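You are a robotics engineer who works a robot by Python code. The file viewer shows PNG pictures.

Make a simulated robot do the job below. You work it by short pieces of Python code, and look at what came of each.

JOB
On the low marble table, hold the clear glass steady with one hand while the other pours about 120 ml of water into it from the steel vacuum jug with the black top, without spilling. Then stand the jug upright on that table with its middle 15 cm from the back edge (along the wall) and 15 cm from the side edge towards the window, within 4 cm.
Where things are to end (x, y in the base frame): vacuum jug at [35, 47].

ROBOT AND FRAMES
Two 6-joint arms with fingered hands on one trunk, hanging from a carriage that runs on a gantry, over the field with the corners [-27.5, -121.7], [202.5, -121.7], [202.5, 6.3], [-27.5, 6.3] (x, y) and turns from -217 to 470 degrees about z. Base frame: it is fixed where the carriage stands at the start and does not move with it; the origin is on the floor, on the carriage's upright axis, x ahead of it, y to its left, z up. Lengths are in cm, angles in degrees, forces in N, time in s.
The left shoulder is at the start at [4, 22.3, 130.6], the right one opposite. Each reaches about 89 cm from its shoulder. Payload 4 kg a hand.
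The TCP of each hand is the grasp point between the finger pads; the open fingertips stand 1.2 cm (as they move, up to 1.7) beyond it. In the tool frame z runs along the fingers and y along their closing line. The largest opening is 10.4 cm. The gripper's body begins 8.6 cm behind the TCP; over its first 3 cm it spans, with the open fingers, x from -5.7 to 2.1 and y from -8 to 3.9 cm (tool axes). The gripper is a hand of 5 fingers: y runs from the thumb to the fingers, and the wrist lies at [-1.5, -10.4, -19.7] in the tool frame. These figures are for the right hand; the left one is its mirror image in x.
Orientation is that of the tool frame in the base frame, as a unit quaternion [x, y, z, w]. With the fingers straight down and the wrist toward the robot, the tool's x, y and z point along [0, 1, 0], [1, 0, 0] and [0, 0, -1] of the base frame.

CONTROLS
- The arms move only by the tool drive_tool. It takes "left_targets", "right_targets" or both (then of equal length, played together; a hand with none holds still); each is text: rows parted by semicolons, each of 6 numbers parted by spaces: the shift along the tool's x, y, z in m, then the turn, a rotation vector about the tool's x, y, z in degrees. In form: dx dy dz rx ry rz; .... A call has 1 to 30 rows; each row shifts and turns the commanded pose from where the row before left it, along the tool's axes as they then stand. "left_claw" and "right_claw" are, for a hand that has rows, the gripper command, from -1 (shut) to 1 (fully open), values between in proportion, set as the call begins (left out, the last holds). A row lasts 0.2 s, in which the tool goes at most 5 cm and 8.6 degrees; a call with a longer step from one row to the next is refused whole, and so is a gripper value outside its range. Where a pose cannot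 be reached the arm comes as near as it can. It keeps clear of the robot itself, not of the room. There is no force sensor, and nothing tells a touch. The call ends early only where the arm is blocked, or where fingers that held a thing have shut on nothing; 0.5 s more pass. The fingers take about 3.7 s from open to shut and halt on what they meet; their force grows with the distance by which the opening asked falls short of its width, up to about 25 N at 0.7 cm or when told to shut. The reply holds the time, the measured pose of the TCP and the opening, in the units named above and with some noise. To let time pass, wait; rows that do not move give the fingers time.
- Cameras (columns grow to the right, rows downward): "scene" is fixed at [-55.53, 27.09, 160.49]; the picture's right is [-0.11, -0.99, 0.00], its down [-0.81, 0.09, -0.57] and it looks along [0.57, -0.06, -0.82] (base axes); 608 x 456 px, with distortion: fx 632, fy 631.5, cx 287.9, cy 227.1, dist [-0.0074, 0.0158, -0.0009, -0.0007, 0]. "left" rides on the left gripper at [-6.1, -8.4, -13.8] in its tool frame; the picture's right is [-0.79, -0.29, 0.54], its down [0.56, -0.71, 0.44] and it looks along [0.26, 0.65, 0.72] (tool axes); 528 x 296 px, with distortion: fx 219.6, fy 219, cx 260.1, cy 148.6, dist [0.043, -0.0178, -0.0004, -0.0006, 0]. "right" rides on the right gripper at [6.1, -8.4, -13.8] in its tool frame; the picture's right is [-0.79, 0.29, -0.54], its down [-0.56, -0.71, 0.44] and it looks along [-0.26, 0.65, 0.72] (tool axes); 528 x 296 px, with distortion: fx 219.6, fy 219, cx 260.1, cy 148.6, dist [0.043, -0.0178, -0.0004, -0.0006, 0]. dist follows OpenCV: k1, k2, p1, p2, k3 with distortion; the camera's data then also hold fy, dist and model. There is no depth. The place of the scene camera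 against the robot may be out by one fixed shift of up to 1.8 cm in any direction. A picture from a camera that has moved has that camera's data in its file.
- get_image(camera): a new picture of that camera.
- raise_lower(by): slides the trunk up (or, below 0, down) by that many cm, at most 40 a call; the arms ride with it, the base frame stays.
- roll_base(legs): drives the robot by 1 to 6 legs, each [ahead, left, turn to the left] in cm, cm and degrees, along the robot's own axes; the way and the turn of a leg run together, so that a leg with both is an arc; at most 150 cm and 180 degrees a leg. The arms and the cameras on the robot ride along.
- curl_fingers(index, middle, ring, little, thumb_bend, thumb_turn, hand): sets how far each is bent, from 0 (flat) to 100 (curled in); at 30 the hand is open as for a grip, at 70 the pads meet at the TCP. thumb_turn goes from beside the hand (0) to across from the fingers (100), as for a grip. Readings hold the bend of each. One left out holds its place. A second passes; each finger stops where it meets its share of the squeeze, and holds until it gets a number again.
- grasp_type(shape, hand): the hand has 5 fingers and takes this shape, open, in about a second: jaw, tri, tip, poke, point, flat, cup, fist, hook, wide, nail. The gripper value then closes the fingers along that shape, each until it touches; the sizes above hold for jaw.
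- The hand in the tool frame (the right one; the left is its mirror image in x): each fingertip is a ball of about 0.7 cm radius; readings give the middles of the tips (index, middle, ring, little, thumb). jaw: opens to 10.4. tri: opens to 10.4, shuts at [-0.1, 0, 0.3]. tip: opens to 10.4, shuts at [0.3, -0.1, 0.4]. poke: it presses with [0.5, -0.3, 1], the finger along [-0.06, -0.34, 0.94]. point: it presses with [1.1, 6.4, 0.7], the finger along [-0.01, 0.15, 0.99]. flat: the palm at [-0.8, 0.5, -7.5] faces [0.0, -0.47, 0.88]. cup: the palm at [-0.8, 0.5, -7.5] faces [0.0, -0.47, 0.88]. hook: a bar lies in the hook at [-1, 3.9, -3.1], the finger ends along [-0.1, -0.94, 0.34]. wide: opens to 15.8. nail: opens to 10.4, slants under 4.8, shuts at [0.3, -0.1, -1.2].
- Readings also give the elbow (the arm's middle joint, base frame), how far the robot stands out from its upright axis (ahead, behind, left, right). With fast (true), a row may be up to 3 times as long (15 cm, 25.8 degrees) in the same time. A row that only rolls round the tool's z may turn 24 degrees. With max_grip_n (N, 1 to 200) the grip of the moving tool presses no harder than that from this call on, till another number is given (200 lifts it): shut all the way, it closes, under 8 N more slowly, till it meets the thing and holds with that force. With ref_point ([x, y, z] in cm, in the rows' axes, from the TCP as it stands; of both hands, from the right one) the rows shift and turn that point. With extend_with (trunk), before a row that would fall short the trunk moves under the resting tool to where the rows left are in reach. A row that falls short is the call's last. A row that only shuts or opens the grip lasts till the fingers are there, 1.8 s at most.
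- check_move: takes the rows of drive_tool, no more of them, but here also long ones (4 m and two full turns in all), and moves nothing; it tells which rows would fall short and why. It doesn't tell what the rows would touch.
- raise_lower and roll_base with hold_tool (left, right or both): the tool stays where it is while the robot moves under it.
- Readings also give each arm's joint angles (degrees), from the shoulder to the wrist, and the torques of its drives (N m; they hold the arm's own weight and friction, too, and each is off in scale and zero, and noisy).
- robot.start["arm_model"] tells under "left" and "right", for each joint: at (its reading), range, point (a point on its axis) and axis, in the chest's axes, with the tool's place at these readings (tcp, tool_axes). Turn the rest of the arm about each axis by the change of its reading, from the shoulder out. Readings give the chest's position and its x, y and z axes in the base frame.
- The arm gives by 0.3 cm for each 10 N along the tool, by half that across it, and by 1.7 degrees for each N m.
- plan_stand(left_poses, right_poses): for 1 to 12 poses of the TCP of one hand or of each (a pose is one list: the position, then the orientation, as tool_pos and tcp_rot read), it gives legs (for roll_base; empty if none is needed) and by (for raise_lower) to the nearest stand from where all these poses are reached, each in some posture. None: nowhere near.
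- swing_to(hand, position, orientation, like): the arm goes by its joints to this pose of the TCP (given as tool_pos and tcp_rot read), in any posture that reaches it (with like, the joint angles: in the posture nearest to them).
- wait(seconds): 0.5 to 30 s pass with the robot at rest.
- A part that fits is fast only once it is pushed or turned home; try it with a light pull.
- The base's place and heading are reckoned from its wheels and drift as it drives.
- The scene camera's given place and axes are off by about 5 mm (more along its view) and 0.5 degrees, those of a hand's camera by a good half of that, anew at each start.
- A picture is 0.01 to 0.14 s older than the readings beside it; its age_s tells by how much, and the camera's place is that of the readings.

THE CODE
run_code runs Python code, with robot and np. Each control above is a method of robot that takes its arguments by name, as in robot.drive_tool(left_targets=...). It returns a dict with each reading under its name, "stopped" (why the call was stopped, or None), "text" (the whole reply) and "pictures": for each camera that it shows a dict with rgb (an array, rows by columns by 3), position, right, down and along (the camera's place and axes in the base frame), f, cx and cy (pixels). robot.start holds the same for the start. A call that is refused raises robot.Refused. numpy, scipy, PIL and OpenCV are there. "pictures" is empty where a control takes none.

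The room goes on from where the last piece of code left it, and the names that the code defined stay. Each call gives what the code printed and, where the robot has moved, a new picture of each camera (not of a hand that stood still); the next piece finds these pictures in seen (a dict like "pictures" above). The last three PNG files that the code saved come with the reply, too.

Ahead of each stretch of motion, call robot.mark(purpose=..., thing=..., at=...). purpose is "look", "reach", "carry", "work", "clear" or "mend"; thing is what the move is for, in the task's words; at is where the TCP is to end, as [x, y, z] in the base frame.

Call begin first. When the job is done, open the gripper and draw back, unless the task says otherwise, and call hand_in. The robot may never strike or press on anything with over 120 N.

Request:
begin()

```text
The code runs in /workdir/runs/start0.
t: 0.0
left_tool_pos: [26.2, 36.53, 83.34]
left_tcp_rot: [0.707, 0.707, 0.0, 0.0]
left_gripper_width: 10.39
left_shape: jaw
left_bend: [30.0, 30.0, 30.0, 30.0, 30.0, 98.0]
left_fingertips: [[-1.11, 5.82, 0.37], [1.07, 5.87, 0.42], [3.05, 5.92, 0.01], [5.51, 5.62, -1.82], [-0.02, -5.92, 0.19]]
left_joint angles: [-50.1, 40.9, 0.0, 130.5, 2.8, -42.8, 38.9]
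left_joint torques: [-1.08, 5.73, 0.21, 6.06, -1.22, 0.55, 0.07]
left_elbow: [-14.04, 44.72, 111.47]
right_tool_pos: [59.26, -42.48, 111.76]
right_tcp_rot: [0.707, 0.707, 0.0, 0.0]
right_gripper_width: 10.37
right_shape: jaw
right_bend: [30.0, 30.0, 30.0, 30.0, 30.0, 98.0]
right_fingertips: [[1.05, 5.79, 0.3], [-0.95, 5.91, 0.46], [-3.15, 5.87, 0.0], [-5.44, 5.52, -1.77], [-0.05, -5.85, 0.18]]
right_joint angles: [40.8, 28.4, 0.0, 99.3, 29.0, -101.9, 4.5]
right_joint torques: [17.03, 5.9, 0.03, 6.0, -0.69, 0.86, 0.04]
right_elbow: [26.2, -38.77, 109.62]
trunk travel left (down, up): [-47.9, 32.1]
robot x, y, heading: [-0.14, 0.0, 0.2]
stands out: [66.8, 21.7, 52.7, 48.7]
chest position: [0.02, 0.17, 130.7]
chest axes: [[1.0, 0.0, 0.0], [0.0, 1.0, 0.0], [0.0, 0.0, 1.0]]
at 0 s; pictures: scene, right, left
```

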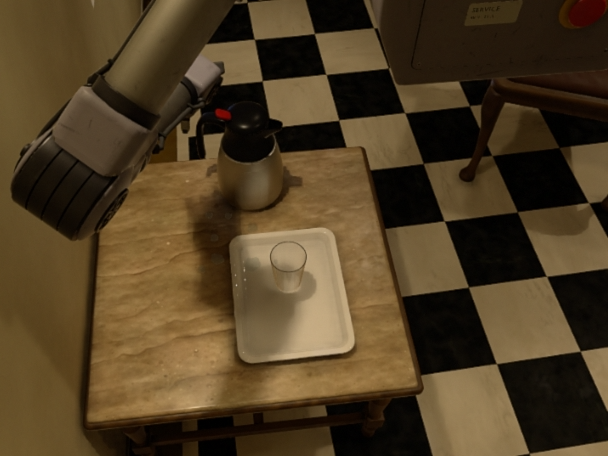

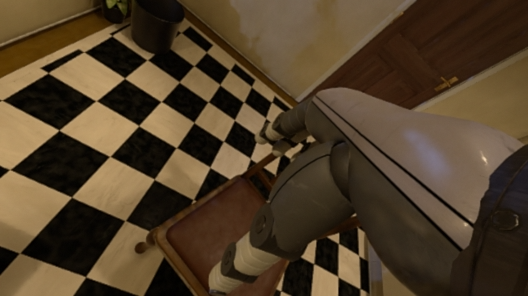

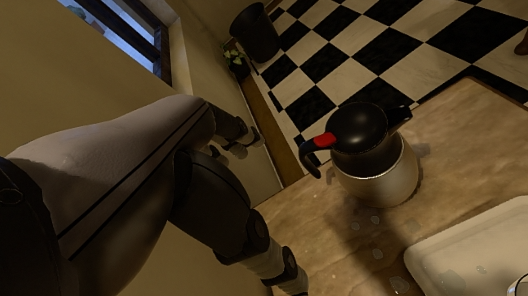

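```python
import numpy as np, cv2, json
from PIL import Image
s=robot.start
for k,v in s.items():
    if k not in('pictures','text'): print(k,v)
for c,p in s['pictures'].items():
    print(c,{k:v for k,v in p.items() if k!='rgb'})
def save(rgb,name,box=None,sc=3,g=1.0):
    im=np.asarray(rgb)
    if box: im=im[box[1]:box[3],box[0]:box[2]]
    im=cv2.resize(im,None,fx=sc,fy=sc,interpolation=cv2.INTER_CUBIC)
    if g!=1.0: im=(255*(im/255.)**g).astype(np.uint8)
    Image.fromarray(im).save(name)
P0=s['pictures']
save(P0['scene']['rgb'],'a.png',(170,80,320,230),6,0.6)
save(P0['left']['rgb'],'b.png',(280,80,440,220),6,0.6)
save(P0['scene']['rgb'],'c.png',(220,215,370,375),6,0.8)
```

```text
stopped None
t 0.0
left_tool_pos [26.2, 36.53, 83.34]
left_tcp_rot [0.707, 0.707, 0.0, 0.0]
left_gripper_width 10.39
left_shape jaw
left_bend [30.0, 30.0, 30.0, 30.0, 30.0, 98.0]
left_fingertips [[-1.11, 5.82, 0.37], [1.07, 5.87, 0.42], [3.05, 5.92, 0.01], [5.51, 5.62, -1.82], [-0.02, -5.92, 0.19]]
left_joint angles [-50.1, 40.9, 0.0, 130.5, 2.8, -42.8, 38.9]
left_joint torques [-1.08, 5.73, 0.21, 6.06, -1.22, 0.55, 0.07]
left_elbow [-14.04, 44.72, 111.47]
right_tool_pos [59.26, -42.48, 111.76]
right_tcp_rot [0.707, 0.707, 0.0, 0.0]
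right_gripper_width 10.37
right_shape jaw
right_bend [30.0, 30.0, 30.0, 30.0, 30.0, 98.0]
right_fingertips [[1.05, 5.79, 0.3], [-0.95, 5.91, 0.46], [-3.15, 5.87, 0.0], [-5.44, 5.52, -1.77], [-0.05, -5.85, 0.18]]
right_joint angles [40.8, 28.4, 0.0, 99.3, 29.0, -101.9, 4.5]
right_joint torques [17.03, 5.9, 0.03, 6.0, -0.69, 0.86, 0.04]
right_elbow [26.2, -38.77, 109.62]
trunk travel left (down, up) [-47.9, 32.1]
robot x, y, heading [-0.14, 0.0, 0.2]
stands out [66.8, 21.7, 52.7, 48.7]
chest position [0.02, 0.17, 130.7]
chest axes [[1.0, 0.0, 0.0], [0.0, 1.0, 0.0], [0.0, 0.0, 1.0]]
arm_model {'left': {'at': [-50.08, 40.91, 0.0, 130.52, 2.76, -42.78, 38.86], 'range': [[-66.0, 170.0], [-23.0, 147.0], [0.0, 0.0], [2.0, 144.0], [-164.0, 164.0], [-115.0, 115.0], [-172.0, 172.0]], 'point': [[4.0, 15.24, 0.0], [4.0, 22.3, 0.0], [-1.99, 29.06, -5.01], [-14.0, 44.84, -19.01], [-5.53, 42.14, -24.28], [15.75, 38.07, -27.54], [19.07, 38.08, -31.94]], 'axis': [[0.0, -1.0, 0.0], [0.6418, 0.0, -0.7669], [0.0, 0.0, 0.0], [-0.5022, -0.7557, -0.4203], [-0.8644, 0.4255, 0.2679], [-0.5005, -0.7788, -0.378], [-0.602, -0.0007, 0.7985]], 'slides': [False, False, False, False, False, False, False], 'tcp': [26.2, 36.59, -47.27], 'tool_axes': [[-0.0006, 1.0, 0.0004], [1.0, 0.0006, 0.0002], [0.0002, 0.0004, -1.0]]}, 'right': {'at': [40.75, 28.38, 0.0, 99.26, 28.96, -101.89, 4.46], 'range': [[-66.0, 170.0], [-23.0, 147.0], [0.0, 0.0], [2.0, 144.0], [-164.0, 164.0], [-115.0, 115.0], [-172.0, 172.0]], 'point': [[4.0, -15.23, 0.0], [4.0, -22.3, 0.0], [9.93, -27.21, -6.88], [26.06, -38.65, -20.96], [34.62, -39.32, -15.2], [48.77, -43.95, 0.88], [52.08, -43.95, -3.52]], 'axis': [[0.0, -1.0, 0.0], [-0.7575, 0.0, -0.6528], [0.0, 0.0, 0.0], [-0.3103, -0.8798, 0.36], [0.6553, 0.0764, 0.7515], [0.062, -0.997,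 0.0473], [0.6017, -0.0004, -0.7987]], 'slides': [False, False, False, False, False, False, False], 'tcp': [59.21, -42.46, -18.85], 'tool_axes': [[0.0, 1.0, -0.0005], [1.0, 0.0, -0.0002], [-0.0002, -0.0005, -1.0]]}}
scene {'position': array([-55.53,  27.09, 160.49]), 'right': array([-0.1058, -0.9944,  0.    ]), 'down': array([-0.8141,  0.0866, -0.5742]), 'along': array([ 0.571 , -0.0607, -0.8187]), 'f': 632.0, 'cx': 287.9, 'cy': 227.1, 'fy': 631.5, 'dist': array([-0.0074,  0.0158, -0.0009, -0.0007,  0.    ]), 'model': 'radial', 'age_s': 0.082}
right {'position': array([ 50.85, -36.35, 125.55]), 'right': array([ 0.2895, -0.7888,  0.5422]), 'down': array([-0.7061, -0.5585, -0.4354]), 'along': array([ 0.6462, -0.2568, -0.7186]), 'f': 219.6, 'cx': 260.1, 'cy': 148.6, 'fy': 219.0, 'dist': array([ 0.043 , -0.0178, -0.0004, -0.0006,  0.    ]), 'model': 'radial', 'age_s': 0.035}
left {'position': array([17.83, 30.43, 97.01]), 'right': array([-0.2887, -0.7891, -0.5423]), 'down': array([-0.706 ,  0.558 , -0.4361]), 'along': array([ 0.6467,  0.257 , -0.7182]), 'f': 219.6, 'cx': 260.1, 'cy': 148.6, 'fy': 219.0, 'dist': array([ 0.043 , -0.0178, -0.0004, -0.0006,  0.    ]), 'model': 'radial', 'age_s': 0.045}
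at 0 s; pictures: a.png, b.png, c.png
```

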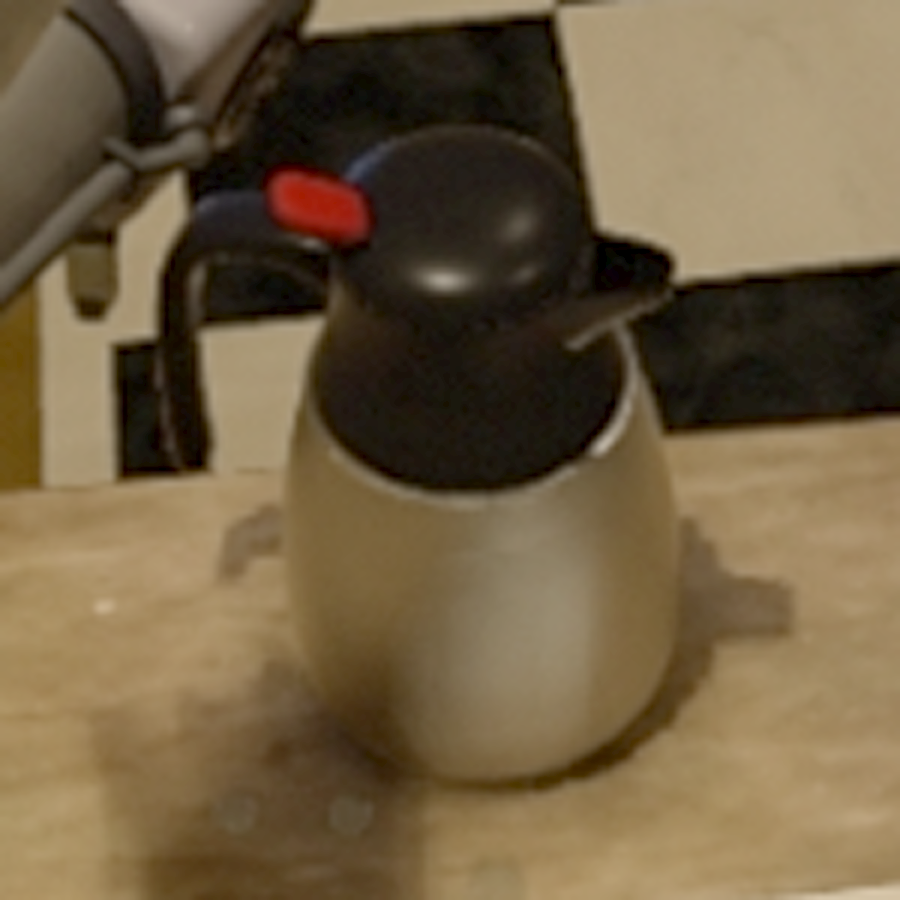

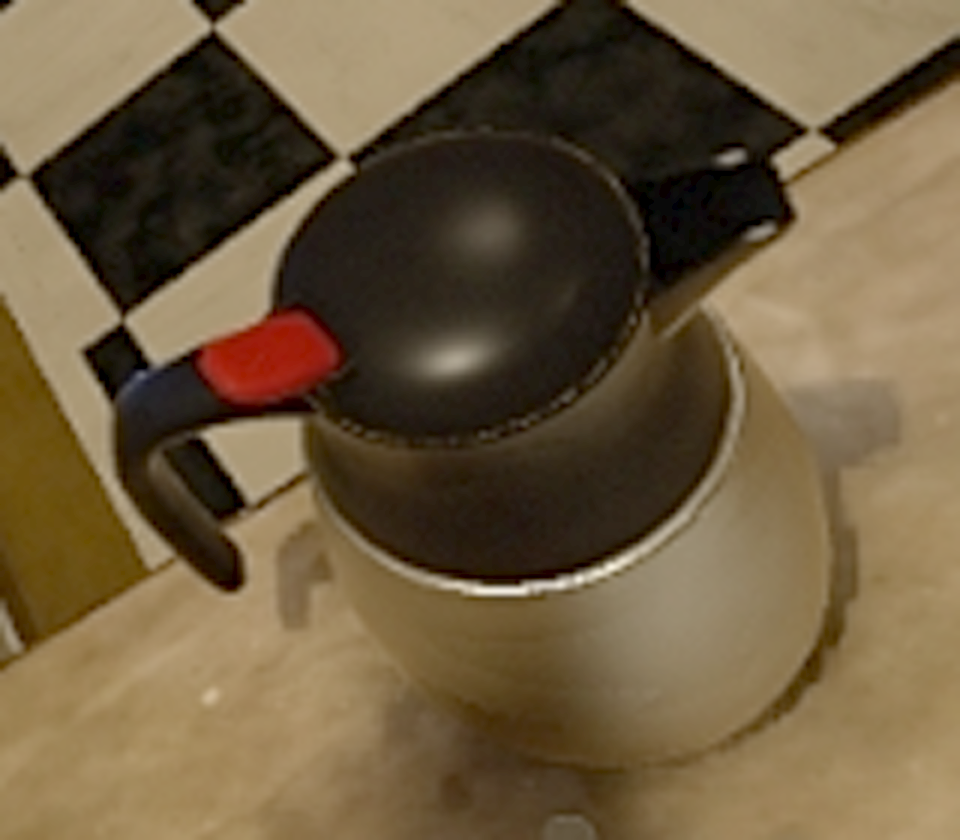

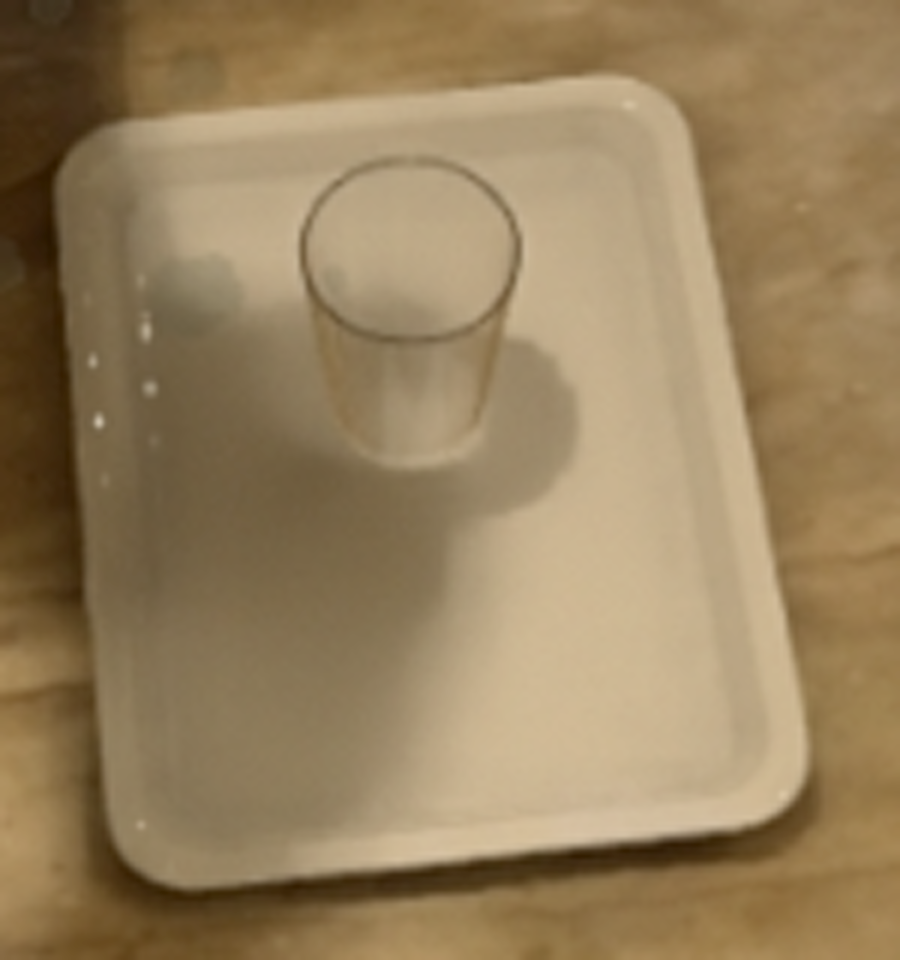

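```python
from scipy.spatial.transform import Rotation as Rot
from scipy.optimize import least_squares
def K(p): return np.array([[p['f'],0,p['cx']],[0,p['fy'],p['cy']],[0,0,1.]])
def RC(p): return np.array([p['right'],p['down'],p['along']])
def ray(p,u,v):
    n=cv2.undistortPoints(np.array([[[u,v]]],float),K(p),np.array(p['dist'],float))[0,0]
    d=RC(p).T@np.array([n[0],n[1],1]); return np.array(p['position'],float),d/np.linalg.norm(d)
def proj(p,X):
    X=np.atleast_2d(np.array(X,float))
    Xc=(X-np.array(p['position']))@RC(p).T
    uv,_=cv2.projectPoints(Xc,np.zeros(3),np.zeros(3),K(p),np.array(p['dist'],float))
    return uv[:,0]
def onz(p,u,v,z):
    o,d=ray(p,u,v); return o+d*(z-o[2])/d[2]
def tri(obs):
    A=np.zeros((3,3));b=np.zeros(3);rs=[]
    for p,u,v in obs:
        o,d=ray(p,u,v);M=np.eye(3)-np.outer(d,d);A+=M;b+=M@o;rs.append((o,M))
    X=np.linalg.solve(A,b)
    return X.round(2),[round(float(np.linalg.norm(M@(X-o))),2) for o,M in rs]
S=P0['scene'];L=P0['left']
def a(u,v): return (S,170+(u+.5)/6-.5,80+(v+.5)/6-.5)
def b(u,v): return (L,280+(u+.5)/6-.5,80+(v+.5)/6-.5)
print('red',tri([a(318,205),b(270,357)]))
print('spout tip',tri([a(672,272),b(785,185)]))
print('handle end',tri([a(190,468),b(232,585)]))
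print('lid center',tri([a(465,222),b(462,285)]))
print('table corner',tri([(S,362.5,147.5),(L,468,76)]))
for z in (40,45,50):
    print(z,[onz(S,u,v,z).round(1) for u,v in [(363,147),(423,391),(85,427),(100,230)]])
save(S['rgb'],'a.png',None,2,0.7)
save(L['rgb'],'b.png',None,3,0.6)
save(P0['right']['rgb'],'c.png',None,3,0.6)
```

```text
red (array([36.45, 30.46, 70.06]), [0.03, 0.03])
spout tip (array([35.49, 18.9 , 66.32]), [0.29, 0.29])
handle end (array([41.28, 36.46, 52.11]), [0.11, 0.11])
lid center (array([36.15, 25.83, 68.89]), [0.26, 0.26])
table corner (array([48.59, -2.62, 42.72]), [0.18, 0.18])
40 [array([51.4, -3.6, 40. ]), array([-13.6,  -4.2,  40. ]), array([-13.8,  61.5,  40. ]), array([32.3, 61.6, 40. ])]
45 [array([46.9, -2.3, 45. ]), array([-15.4,  -2.9,  45. ]), array([-15.5,  60.1,  45. ]), array([28.6, 60.2, 45. ])]
50 [array([42.5, -1. , 50. ]), array([-17.1,  -1.6,  50. ]), array([-17.2,  58.7,  50. ]), array([25. , 58.7, 50. ])]
at 0 s; pictures: a.png, b.png, c.png
```

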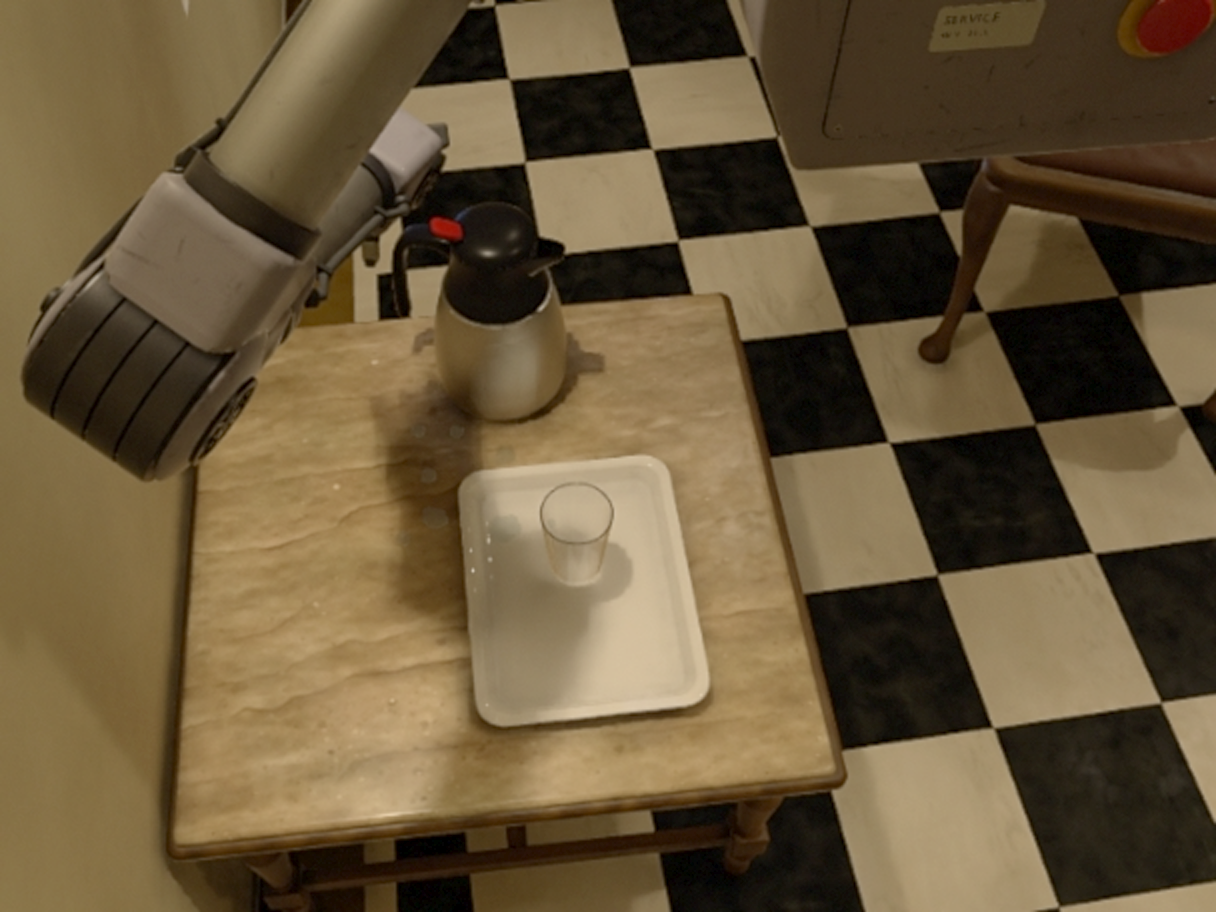

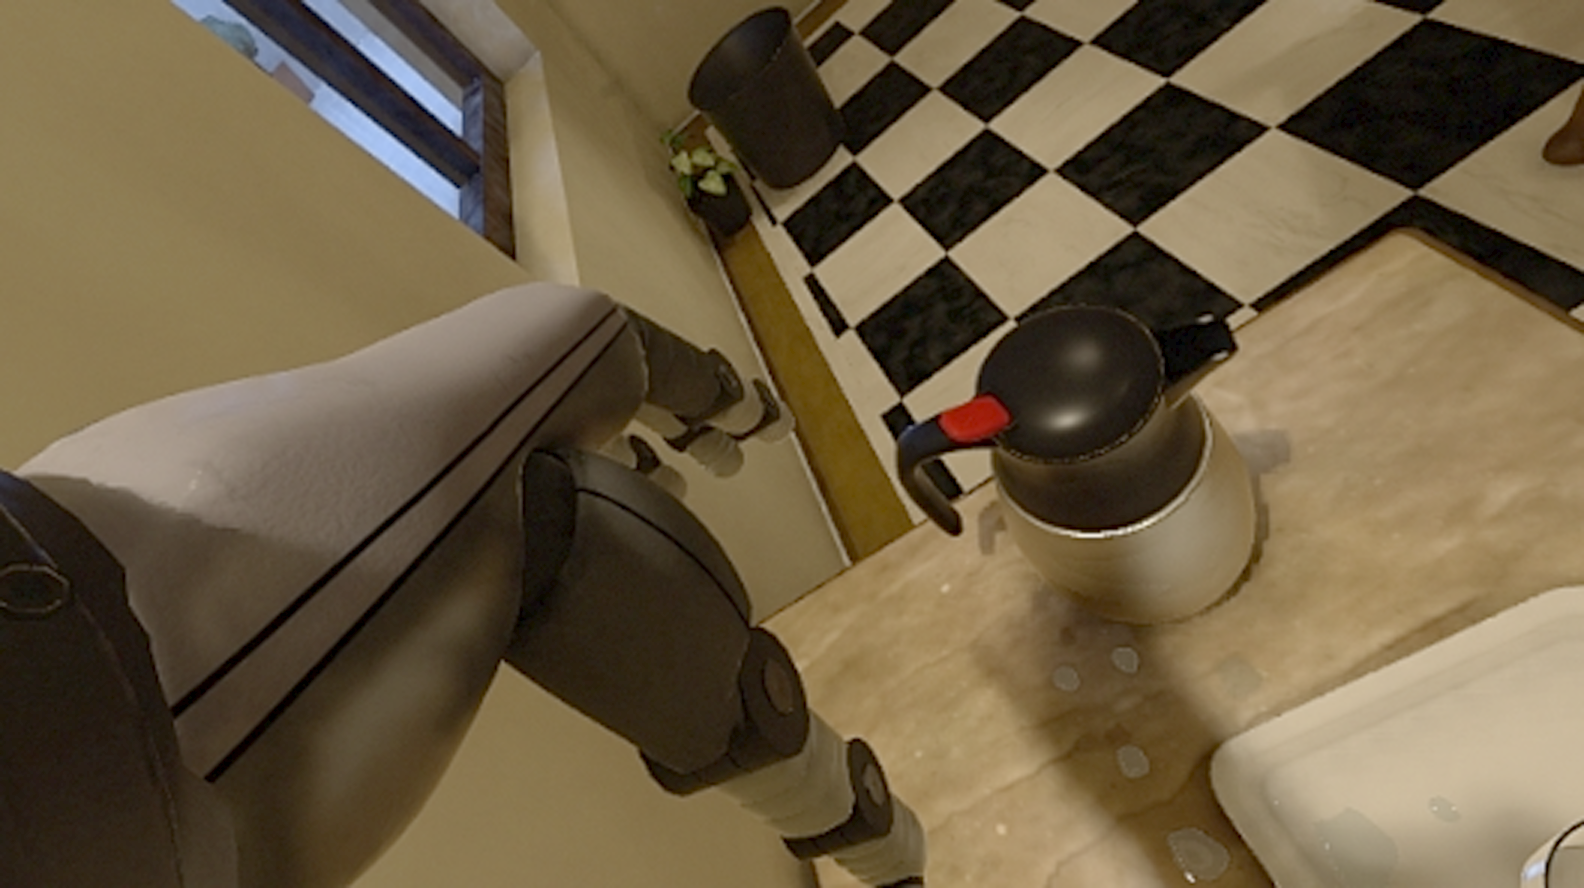

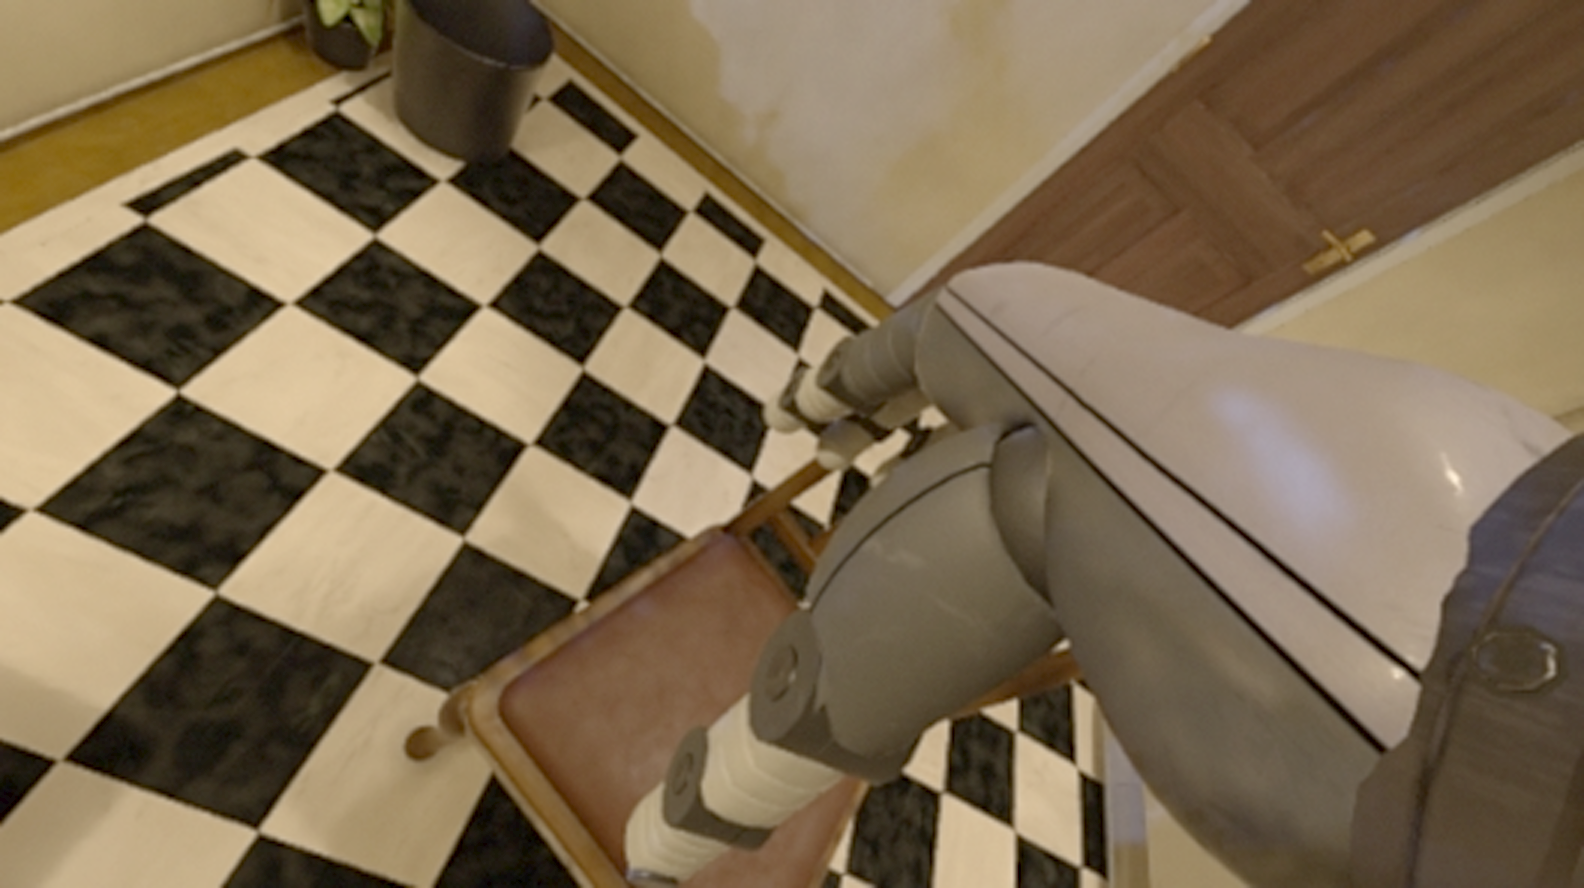

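```python
def grab(cam,n=8):
    acc=[];pos=[];Rs=[]
    for i in range(n):
        r=robot.get_image(camera=cam); p=r['pictures'][cam]; acc.append(p['rgb'].astype(float)); pos.append(p['position']); Rs.append(RC(p))
    q=dict(p); q['rgbf']=np.mean(acc,0); q['rgb']=q['rgbf'].round().astype(np.uint8); q['position']=np.mean(pos,0)
    U,_,Vt=np.linalg.svd(np.mean(Rs,0)); M=U@Vt
    q['right'],q['down'],q['along']=M
    return q,r
S0,r=grab('scene',10); L0,r=grab('left',10); R0,r=grab('right',4)
print(r['text'])
print(L0['position'],RC(L0))
def view(p,name,box,sc=6,g=0.6,pts=None,lines=None,grid=True):
    im=p.get('rgbf',p['rgb']).astype(np.float32)[box[1]:box[3],box[0]:box[2]]
    im=cv2.resize(im,None,fx=sc,fy=sc,interpolation=cv2.INTER_CUBIC).clip(0,255)
    im=(255*(im/255.)**g).astype(np.uint8).copy()
    f=lambda uv:(int(round((uv[0]-box[0]+.5)*sc-.5)),int(round((uv[1]-box[1]+.5)*sc-.5)))
    if grid:
        st=10 if sc>=5 else 20
        for u in range(box[0]+(-box[0])%st,box[2],st):
            x=f((u,0))[0]; cv2.line(im,(x,0),(x,8),(0,255,255),1); cv2.putText(im,str(u),(x-12,20),0,0.4,(0,255,255),1)
            for v in range(box[1]+(-box[1])%st,box[3],st): cv2.circle(im,f((u,v)),1,(0,255,255),-1)
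        for v in range(box[1]+(-box[1])%st,box[3],st):
            y=f((0,v))[1]; cv2.line(im,(0,y),(8,y),(0,255,255),1); cv2.putText(im,str(v),(10,y+4),0,0.4,(0,255,255),1)
    if pts is not None:
        for uv in proj(p,pts): cv2.circle(im,f(uv),3,(255,0,255),-1)
    if lines is not None:
        for ln in lines:
            uv=proj(p,ln)
            if np.abs(uv).max()<5000: cv2.polylines(im,[np.array([f(x) for x in uv],np.int32)],False,(0,255,0),1,cv2.LINE_AA)
    Image.fromarray(im).save(name)
view(S0,'a.png',(185,90,305,220),8,0.5)
view(L0,'b.png',(290,90,435,215),8,0.5)
view(S0,'c.png',(260,232,320,302),14,1.0)
```

```text
taken
[17.83 30.43 97.01] [[-0.28867595 -0.789052   -0.54227588]
 [-0.70601957  0.55799975 -0.4360879 ]
 [ 0.64668583  0.25696929 -0.71816726]]
at 0 s; pictures: a.png, b.png, c.png
```

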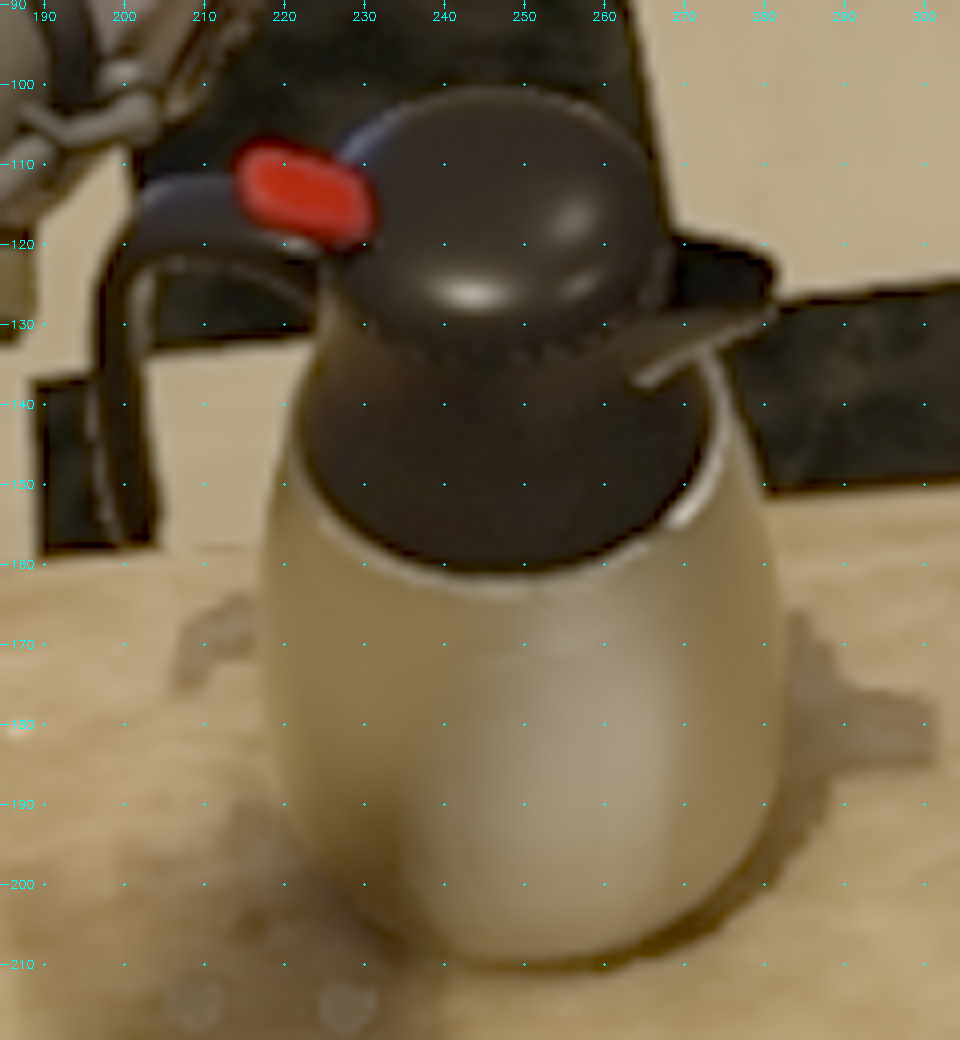

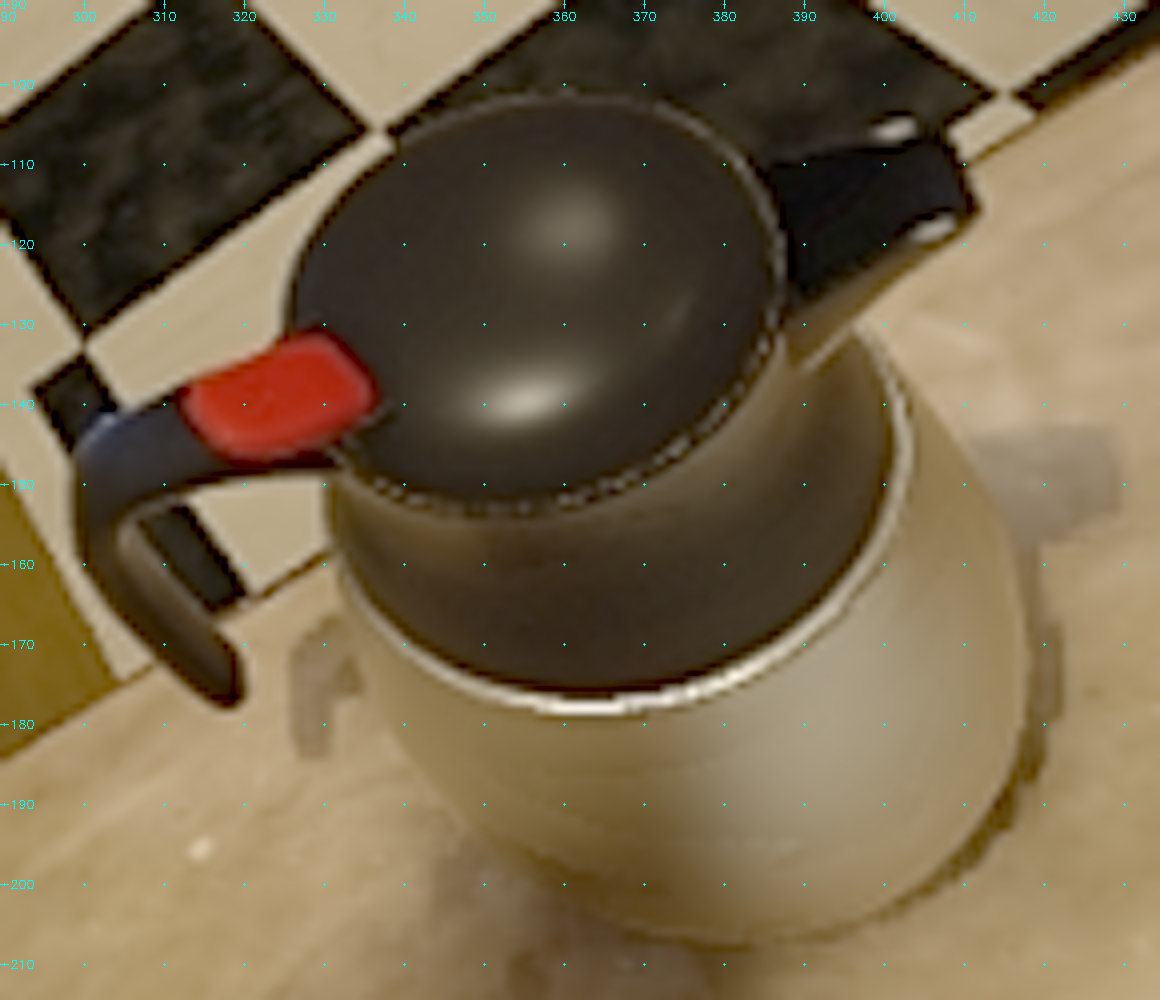

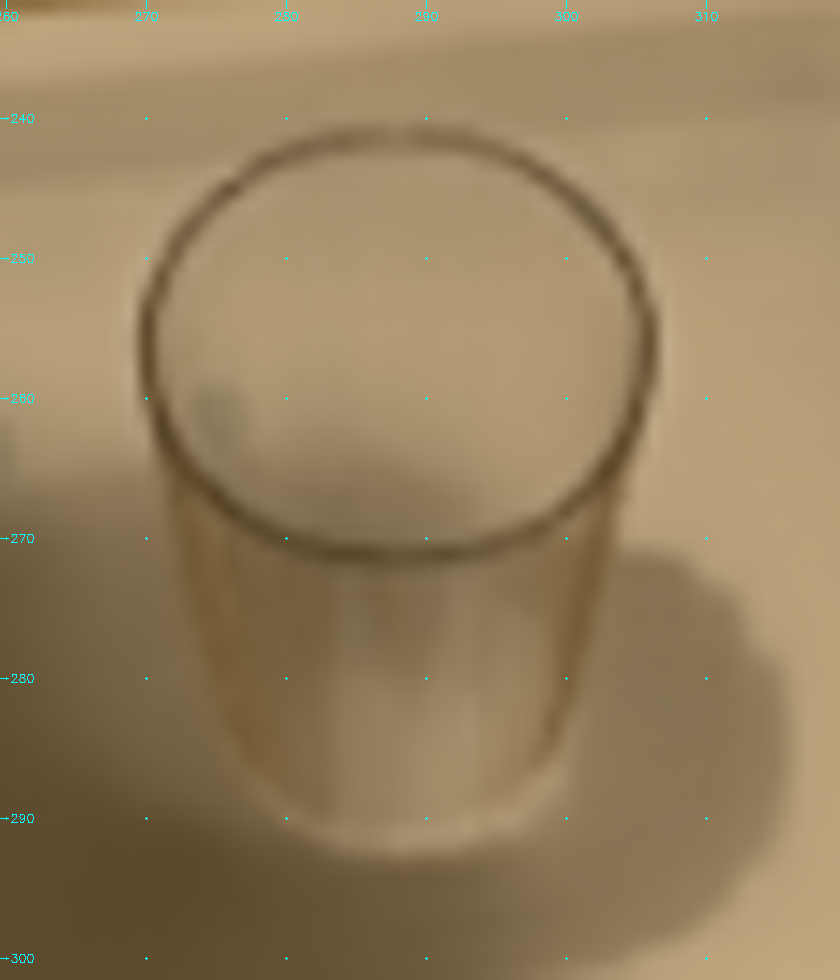

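```python
def corners(p,guess,win=4):
    g=cv2.cvtColor(p['rgbf'].astype(np.float32),cv2.COLOR_RGB2GRAY)
    c=np.array(guess,np.float32).reshape(-1,1,2)
    return cv2.cornerSubPix(g,c,(win,win),(-1,-1),(3,50,0.001))[:,0]
sc_=corners(S0,np.array([(510,79),(630,68),(525,162),(653,150),(680,240),(812,226),(848,327),(987,312),(889,443),(1039,426),(938,575),(1100,555),(993,728),(1169,706),(497,6),(944,211)])/2-.25)
lc_=corners(L0,np.array([(1136,230),(1049,171),(988,127),(1169,77),(1086,44),(1272,127),(1417,193),(947,254),(896,201),(1011,319),(856,159),(933,89),(1246,305),(1022,14),(892,58)])/3-.33,3)
rc_=corners(R0,np.array([(180,392),(293,303),(332,471),(418,376),(217,592),(375,661),(466,538),(533,442),(484,306),(374,238),(585,369),(540,242),(34,511),(146,221),(447,181),(257,828),(633,498),(672,426),(624,305)])/3-.33,3)
for p,c in((S0,sc_),(L0,lc_),(R0,rc_)):
    print(np.array([onz(p,u,v,0)[:2] for u,v in c]).round(1).tolist())
view(L0,'a.png',(300,180,528,296),6,0.8)
view(S0,'b.png',(150,165,310,275),8,0.8)
```

```text
[[147.2, 18.7], [148.3, -5.1], [123.3, 17.6], [124.2, -6.3], [100.3, -7.5], [101.4, -31.3], [77.4, -32.5], [78.4, -56.4], [53.6, -33.6], [54.6, -57.5], [29.6, -34.8], [30.7, -58.7], [5.7, -36.0], [6.8, -59.8], [171.1, 20.0], [102.4, -55.2]]
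[[99.4, -8.2], [123.4, -7.3], [147.2, -6.3], [124.2, -31.1], [148.0, -30.1], [100.4, -32.2], [76.5, -33.0], [122.3, 16.6], [146.2, 17.5], [98.0, 15.5], [170.1, 18.4], [170.9, -5.4], [75.4, -9.2], [171.9, -29.2], [195.0, -4.4]]
[[98.7, 16.8], [122.8, 17.7], [99.6, -7.3], [123.5, -6.3], [75.6, -8.3], [76.6, -32.2], [100.5, -31.3], [124.2, -30.3], [147.4, -5.4], [146.5, 18.5], [148.2, -29.4], [171.3, -4.5], [74.8, 15.9], [121.9, 41.7], [170.6, 19.6], [52.5, -33.2], [125.1, -54.1], [149.0, -53.2], [172.2, -28.4]]
at 0 s; pictures: a.png, b.png
```

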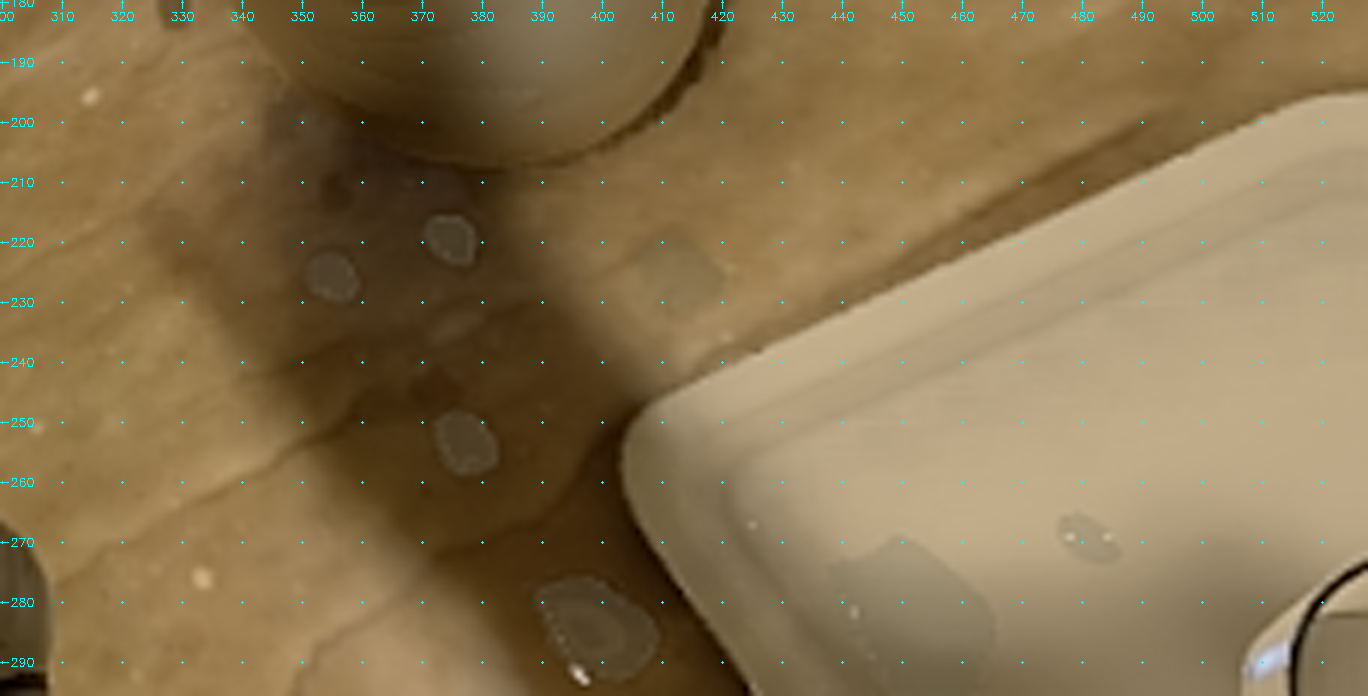

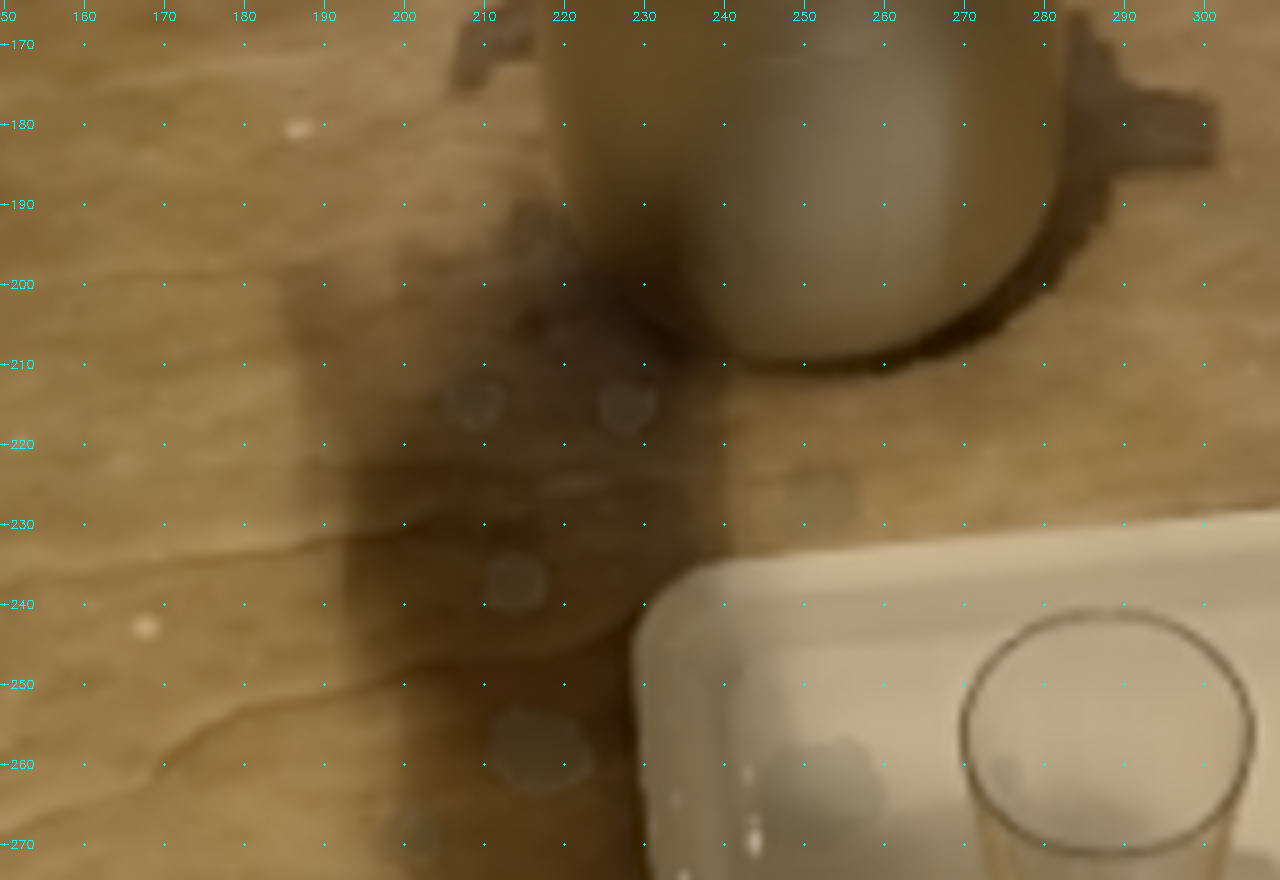

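```python
def adj(p,d):
    # d: shift (camera axes) and rotation (camera axes, deg)
    q=dict(p); M=RC(p); q['position']=np.array(p['position'])+M.T@d[:3]
    M2=Rot.from_rotvec(np.radians(d[3:6])).as_matrix().T@M
    q['right'],q['down'],q['along']=M2; return q
def idx(p,c):
    X=np.array([onz(p,u,v,0)[:2] for u,v in c])-[100,-7.5]; t=np.radians(2.6)
    return np.round(X@np.array([[np.cos(t),-np.sin(t)],[np.sin(t),np.cos(t)]])/23.9)
I=[idx(S0,sc_),idx(L0,lc_),idx(R0,rc_)]
tp=[((186.9,180.6),(314.7,195.6)),((167.6,242.9),(333.4,276.0)),((208.8,214.9),(355.0,225.7)),((228,215),(374.8,219.4)),((214,237.4),(377.5,253.4)),((217,258.3),(399,284.3)),((252.2,226.7),(412.5,225))]
def res(x):
    cs=[adj(S0,x[0:6]),adj(L0,x[6:12]),adj(R0,x[12:18])]
    ox,oy,t,sz,zt=x[18:23]; r=[]
    for p,c,i in zip(cs,(sc_,lc_,rc_),I):
        X=i*sz@np.array([[np.cos(t),np.sin(t)],[-np.sin(t),np.cos(t)]])+[ox,oy]
        r+=list(((proj(p,np.c_[X,np.zeros(len(X))])-c)/0.2).ravel())
    for k,(u,v) in enumerate(tp):
        X=[x[23+2*k],x[24+2*k],zt]
        r+=list((proj(cs[0],X)[0]-u)/0.35)+list((proj(cs[1],X)[0]-v)/0.35)
    r+=list(x[0:3]/1.0)+list(x[3:6]/0.4)+list(x[6:9]/.25)+list(x[9:12]/.25)+list(x[12:15]/.25)+list(x[15:18]/.25)
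    return np.array(r)
x0=np.r_[np.zeros(18),100,-7.5,0.045,23.9,42,np.array([onz(S0,*u,42)[:2] for u,v in tp]).ravel()]
sol=least_squares(res,x0); x=sol.x
cov=np.linalg.inv(sol.jac.T@sol.jac)
print(x[:23].round(3),np.sqrt(np.diag(cov))[:23].round(2),np.sqrt((sol.fun**2).mean()))
D={'scene':x[0:6],'left':x[6:12],'right':x[12:18]}
S=adj(S0,D['scene']);L=adj(L0,D['left']);ZT=x[22]
print([onz(S,u,v,ZT).round(1) for u,v in [(363,147),(423,391),(85,427),(100,230)]])
print('red',tri([(S,222.5,113.5),(L,324.5,139)]))
print('spout tip',tri([(S,281.7,125),(L,410,110.5)]))
print('handle end',tri([(S,201,158),(L,318,177)]))
def fitcirc(obs,x0,fixz=None):
    def f(x):
        z=x[3] if fixz is None else fixz
        return np.array([np.linalg.norm(onz(p,u,v,z)[:2]-x[:2])-x[2] for p,pts in obs for u,v in pts]+[1e-4*(x[3]-x0[3])])
    s=least_squares(f,x0); return s.x.round(2),np.abs(s.fun).max().round(2)
print('ring',fitcirc([(S,[(222,145),(226,153.5),(235,159.3),(248,161.5),(260,159.5),(269,152),(273.3,142)]),(L,[(333,160),(340,169),(350,174.5),(364,176.6),(380,173),(393,163),(400,151),(401,141),(397,132)])],[36,26,5.5,60]))
print('lid',fitcirc([(S,[(226,120),(232,130),(247,134.5),(260,131),(267,120)]),(L,[(334,148),(342,152),(353,153.7),(365,151),(377,143),(385,132),(387,121),(383,111),(325.5,128)])],[36,26,4.5,67]))
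rimS=[(270,256),(272.3,248.5),(279,243),(288,241.4),(297,243.3),(303.5,249),(306,256.3),(303.5,264),(297,269.6),(288,271.3),(279,269.6),(272.3,264)]
print('glass rim',fitcirc([(S,rimS),(L,[(515.3,291),(516.5,284),(520.5,278),(526,274.2)])],[10,19,3.6,52]))
print('glass base',fitcirc([(S,[(275.5,285),(278,289.3),(282,292),(288,293),(294,292),(298,289.3),(300.3,285)])],[10,19,2.6,43],ZT+.4))
```

```text
[-1.0930e+00  4.6500e-01  1.2700e-01  1.2000e-02  4.3600e-01  1.6400e-01
 -6.9000e-02 -1.5700e-01 -1.3400e-01 -8.5000e-02 -9.6000e-02 -3.5000e-02
 -7.6000e-02  7.9000e-02  7.0000e-02  5.5000e-02  2.6700e-01 -3.5300e-01
  9.9593e+01 -8.0690e+00  4.2000e-02  2.3926e+01  4.2652e+01] [0.32 0.29 0.33 0.06 0.09 0.12 0.21 0.2  0.19 0.09 0.08 0.12 0.22 0.22
 0.18 0.12 0.1  0.11 0.26 0.28 0.   0.04 0.28] 0.5538648162818773
[array([48.3, -3. , 42.7]), array([-15.1,  -3.1,  42.7]), array([-14.9,  60.9,  42.7]), array([30. , 60.7, 42.7])]
red (array([38.19, 30.54, 67.83]), [0.04, 0.04])
spout tip (array([36.1 , 18.71, 65.27]), [0.05, 0.05])
handle end (array([42.58, 36.74, 49.94]), [0.01, 0.01])
ring (array([38.64, 25.86,  5.67, 58.4 ]), np.float64(0.16))
lid (array([38.56, 25.8 ,  4.48, 65.51]), np.float64(0.25))
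glass rim (array([11.72, 20.09,  3.6 , 53.2 ]), np.float64(0.06))
glass base (array([11.65, 20.04,  2.76, 43.  ]), np.float64(0.05))
at 0 s; pictures: none, as the robot has not moved
```

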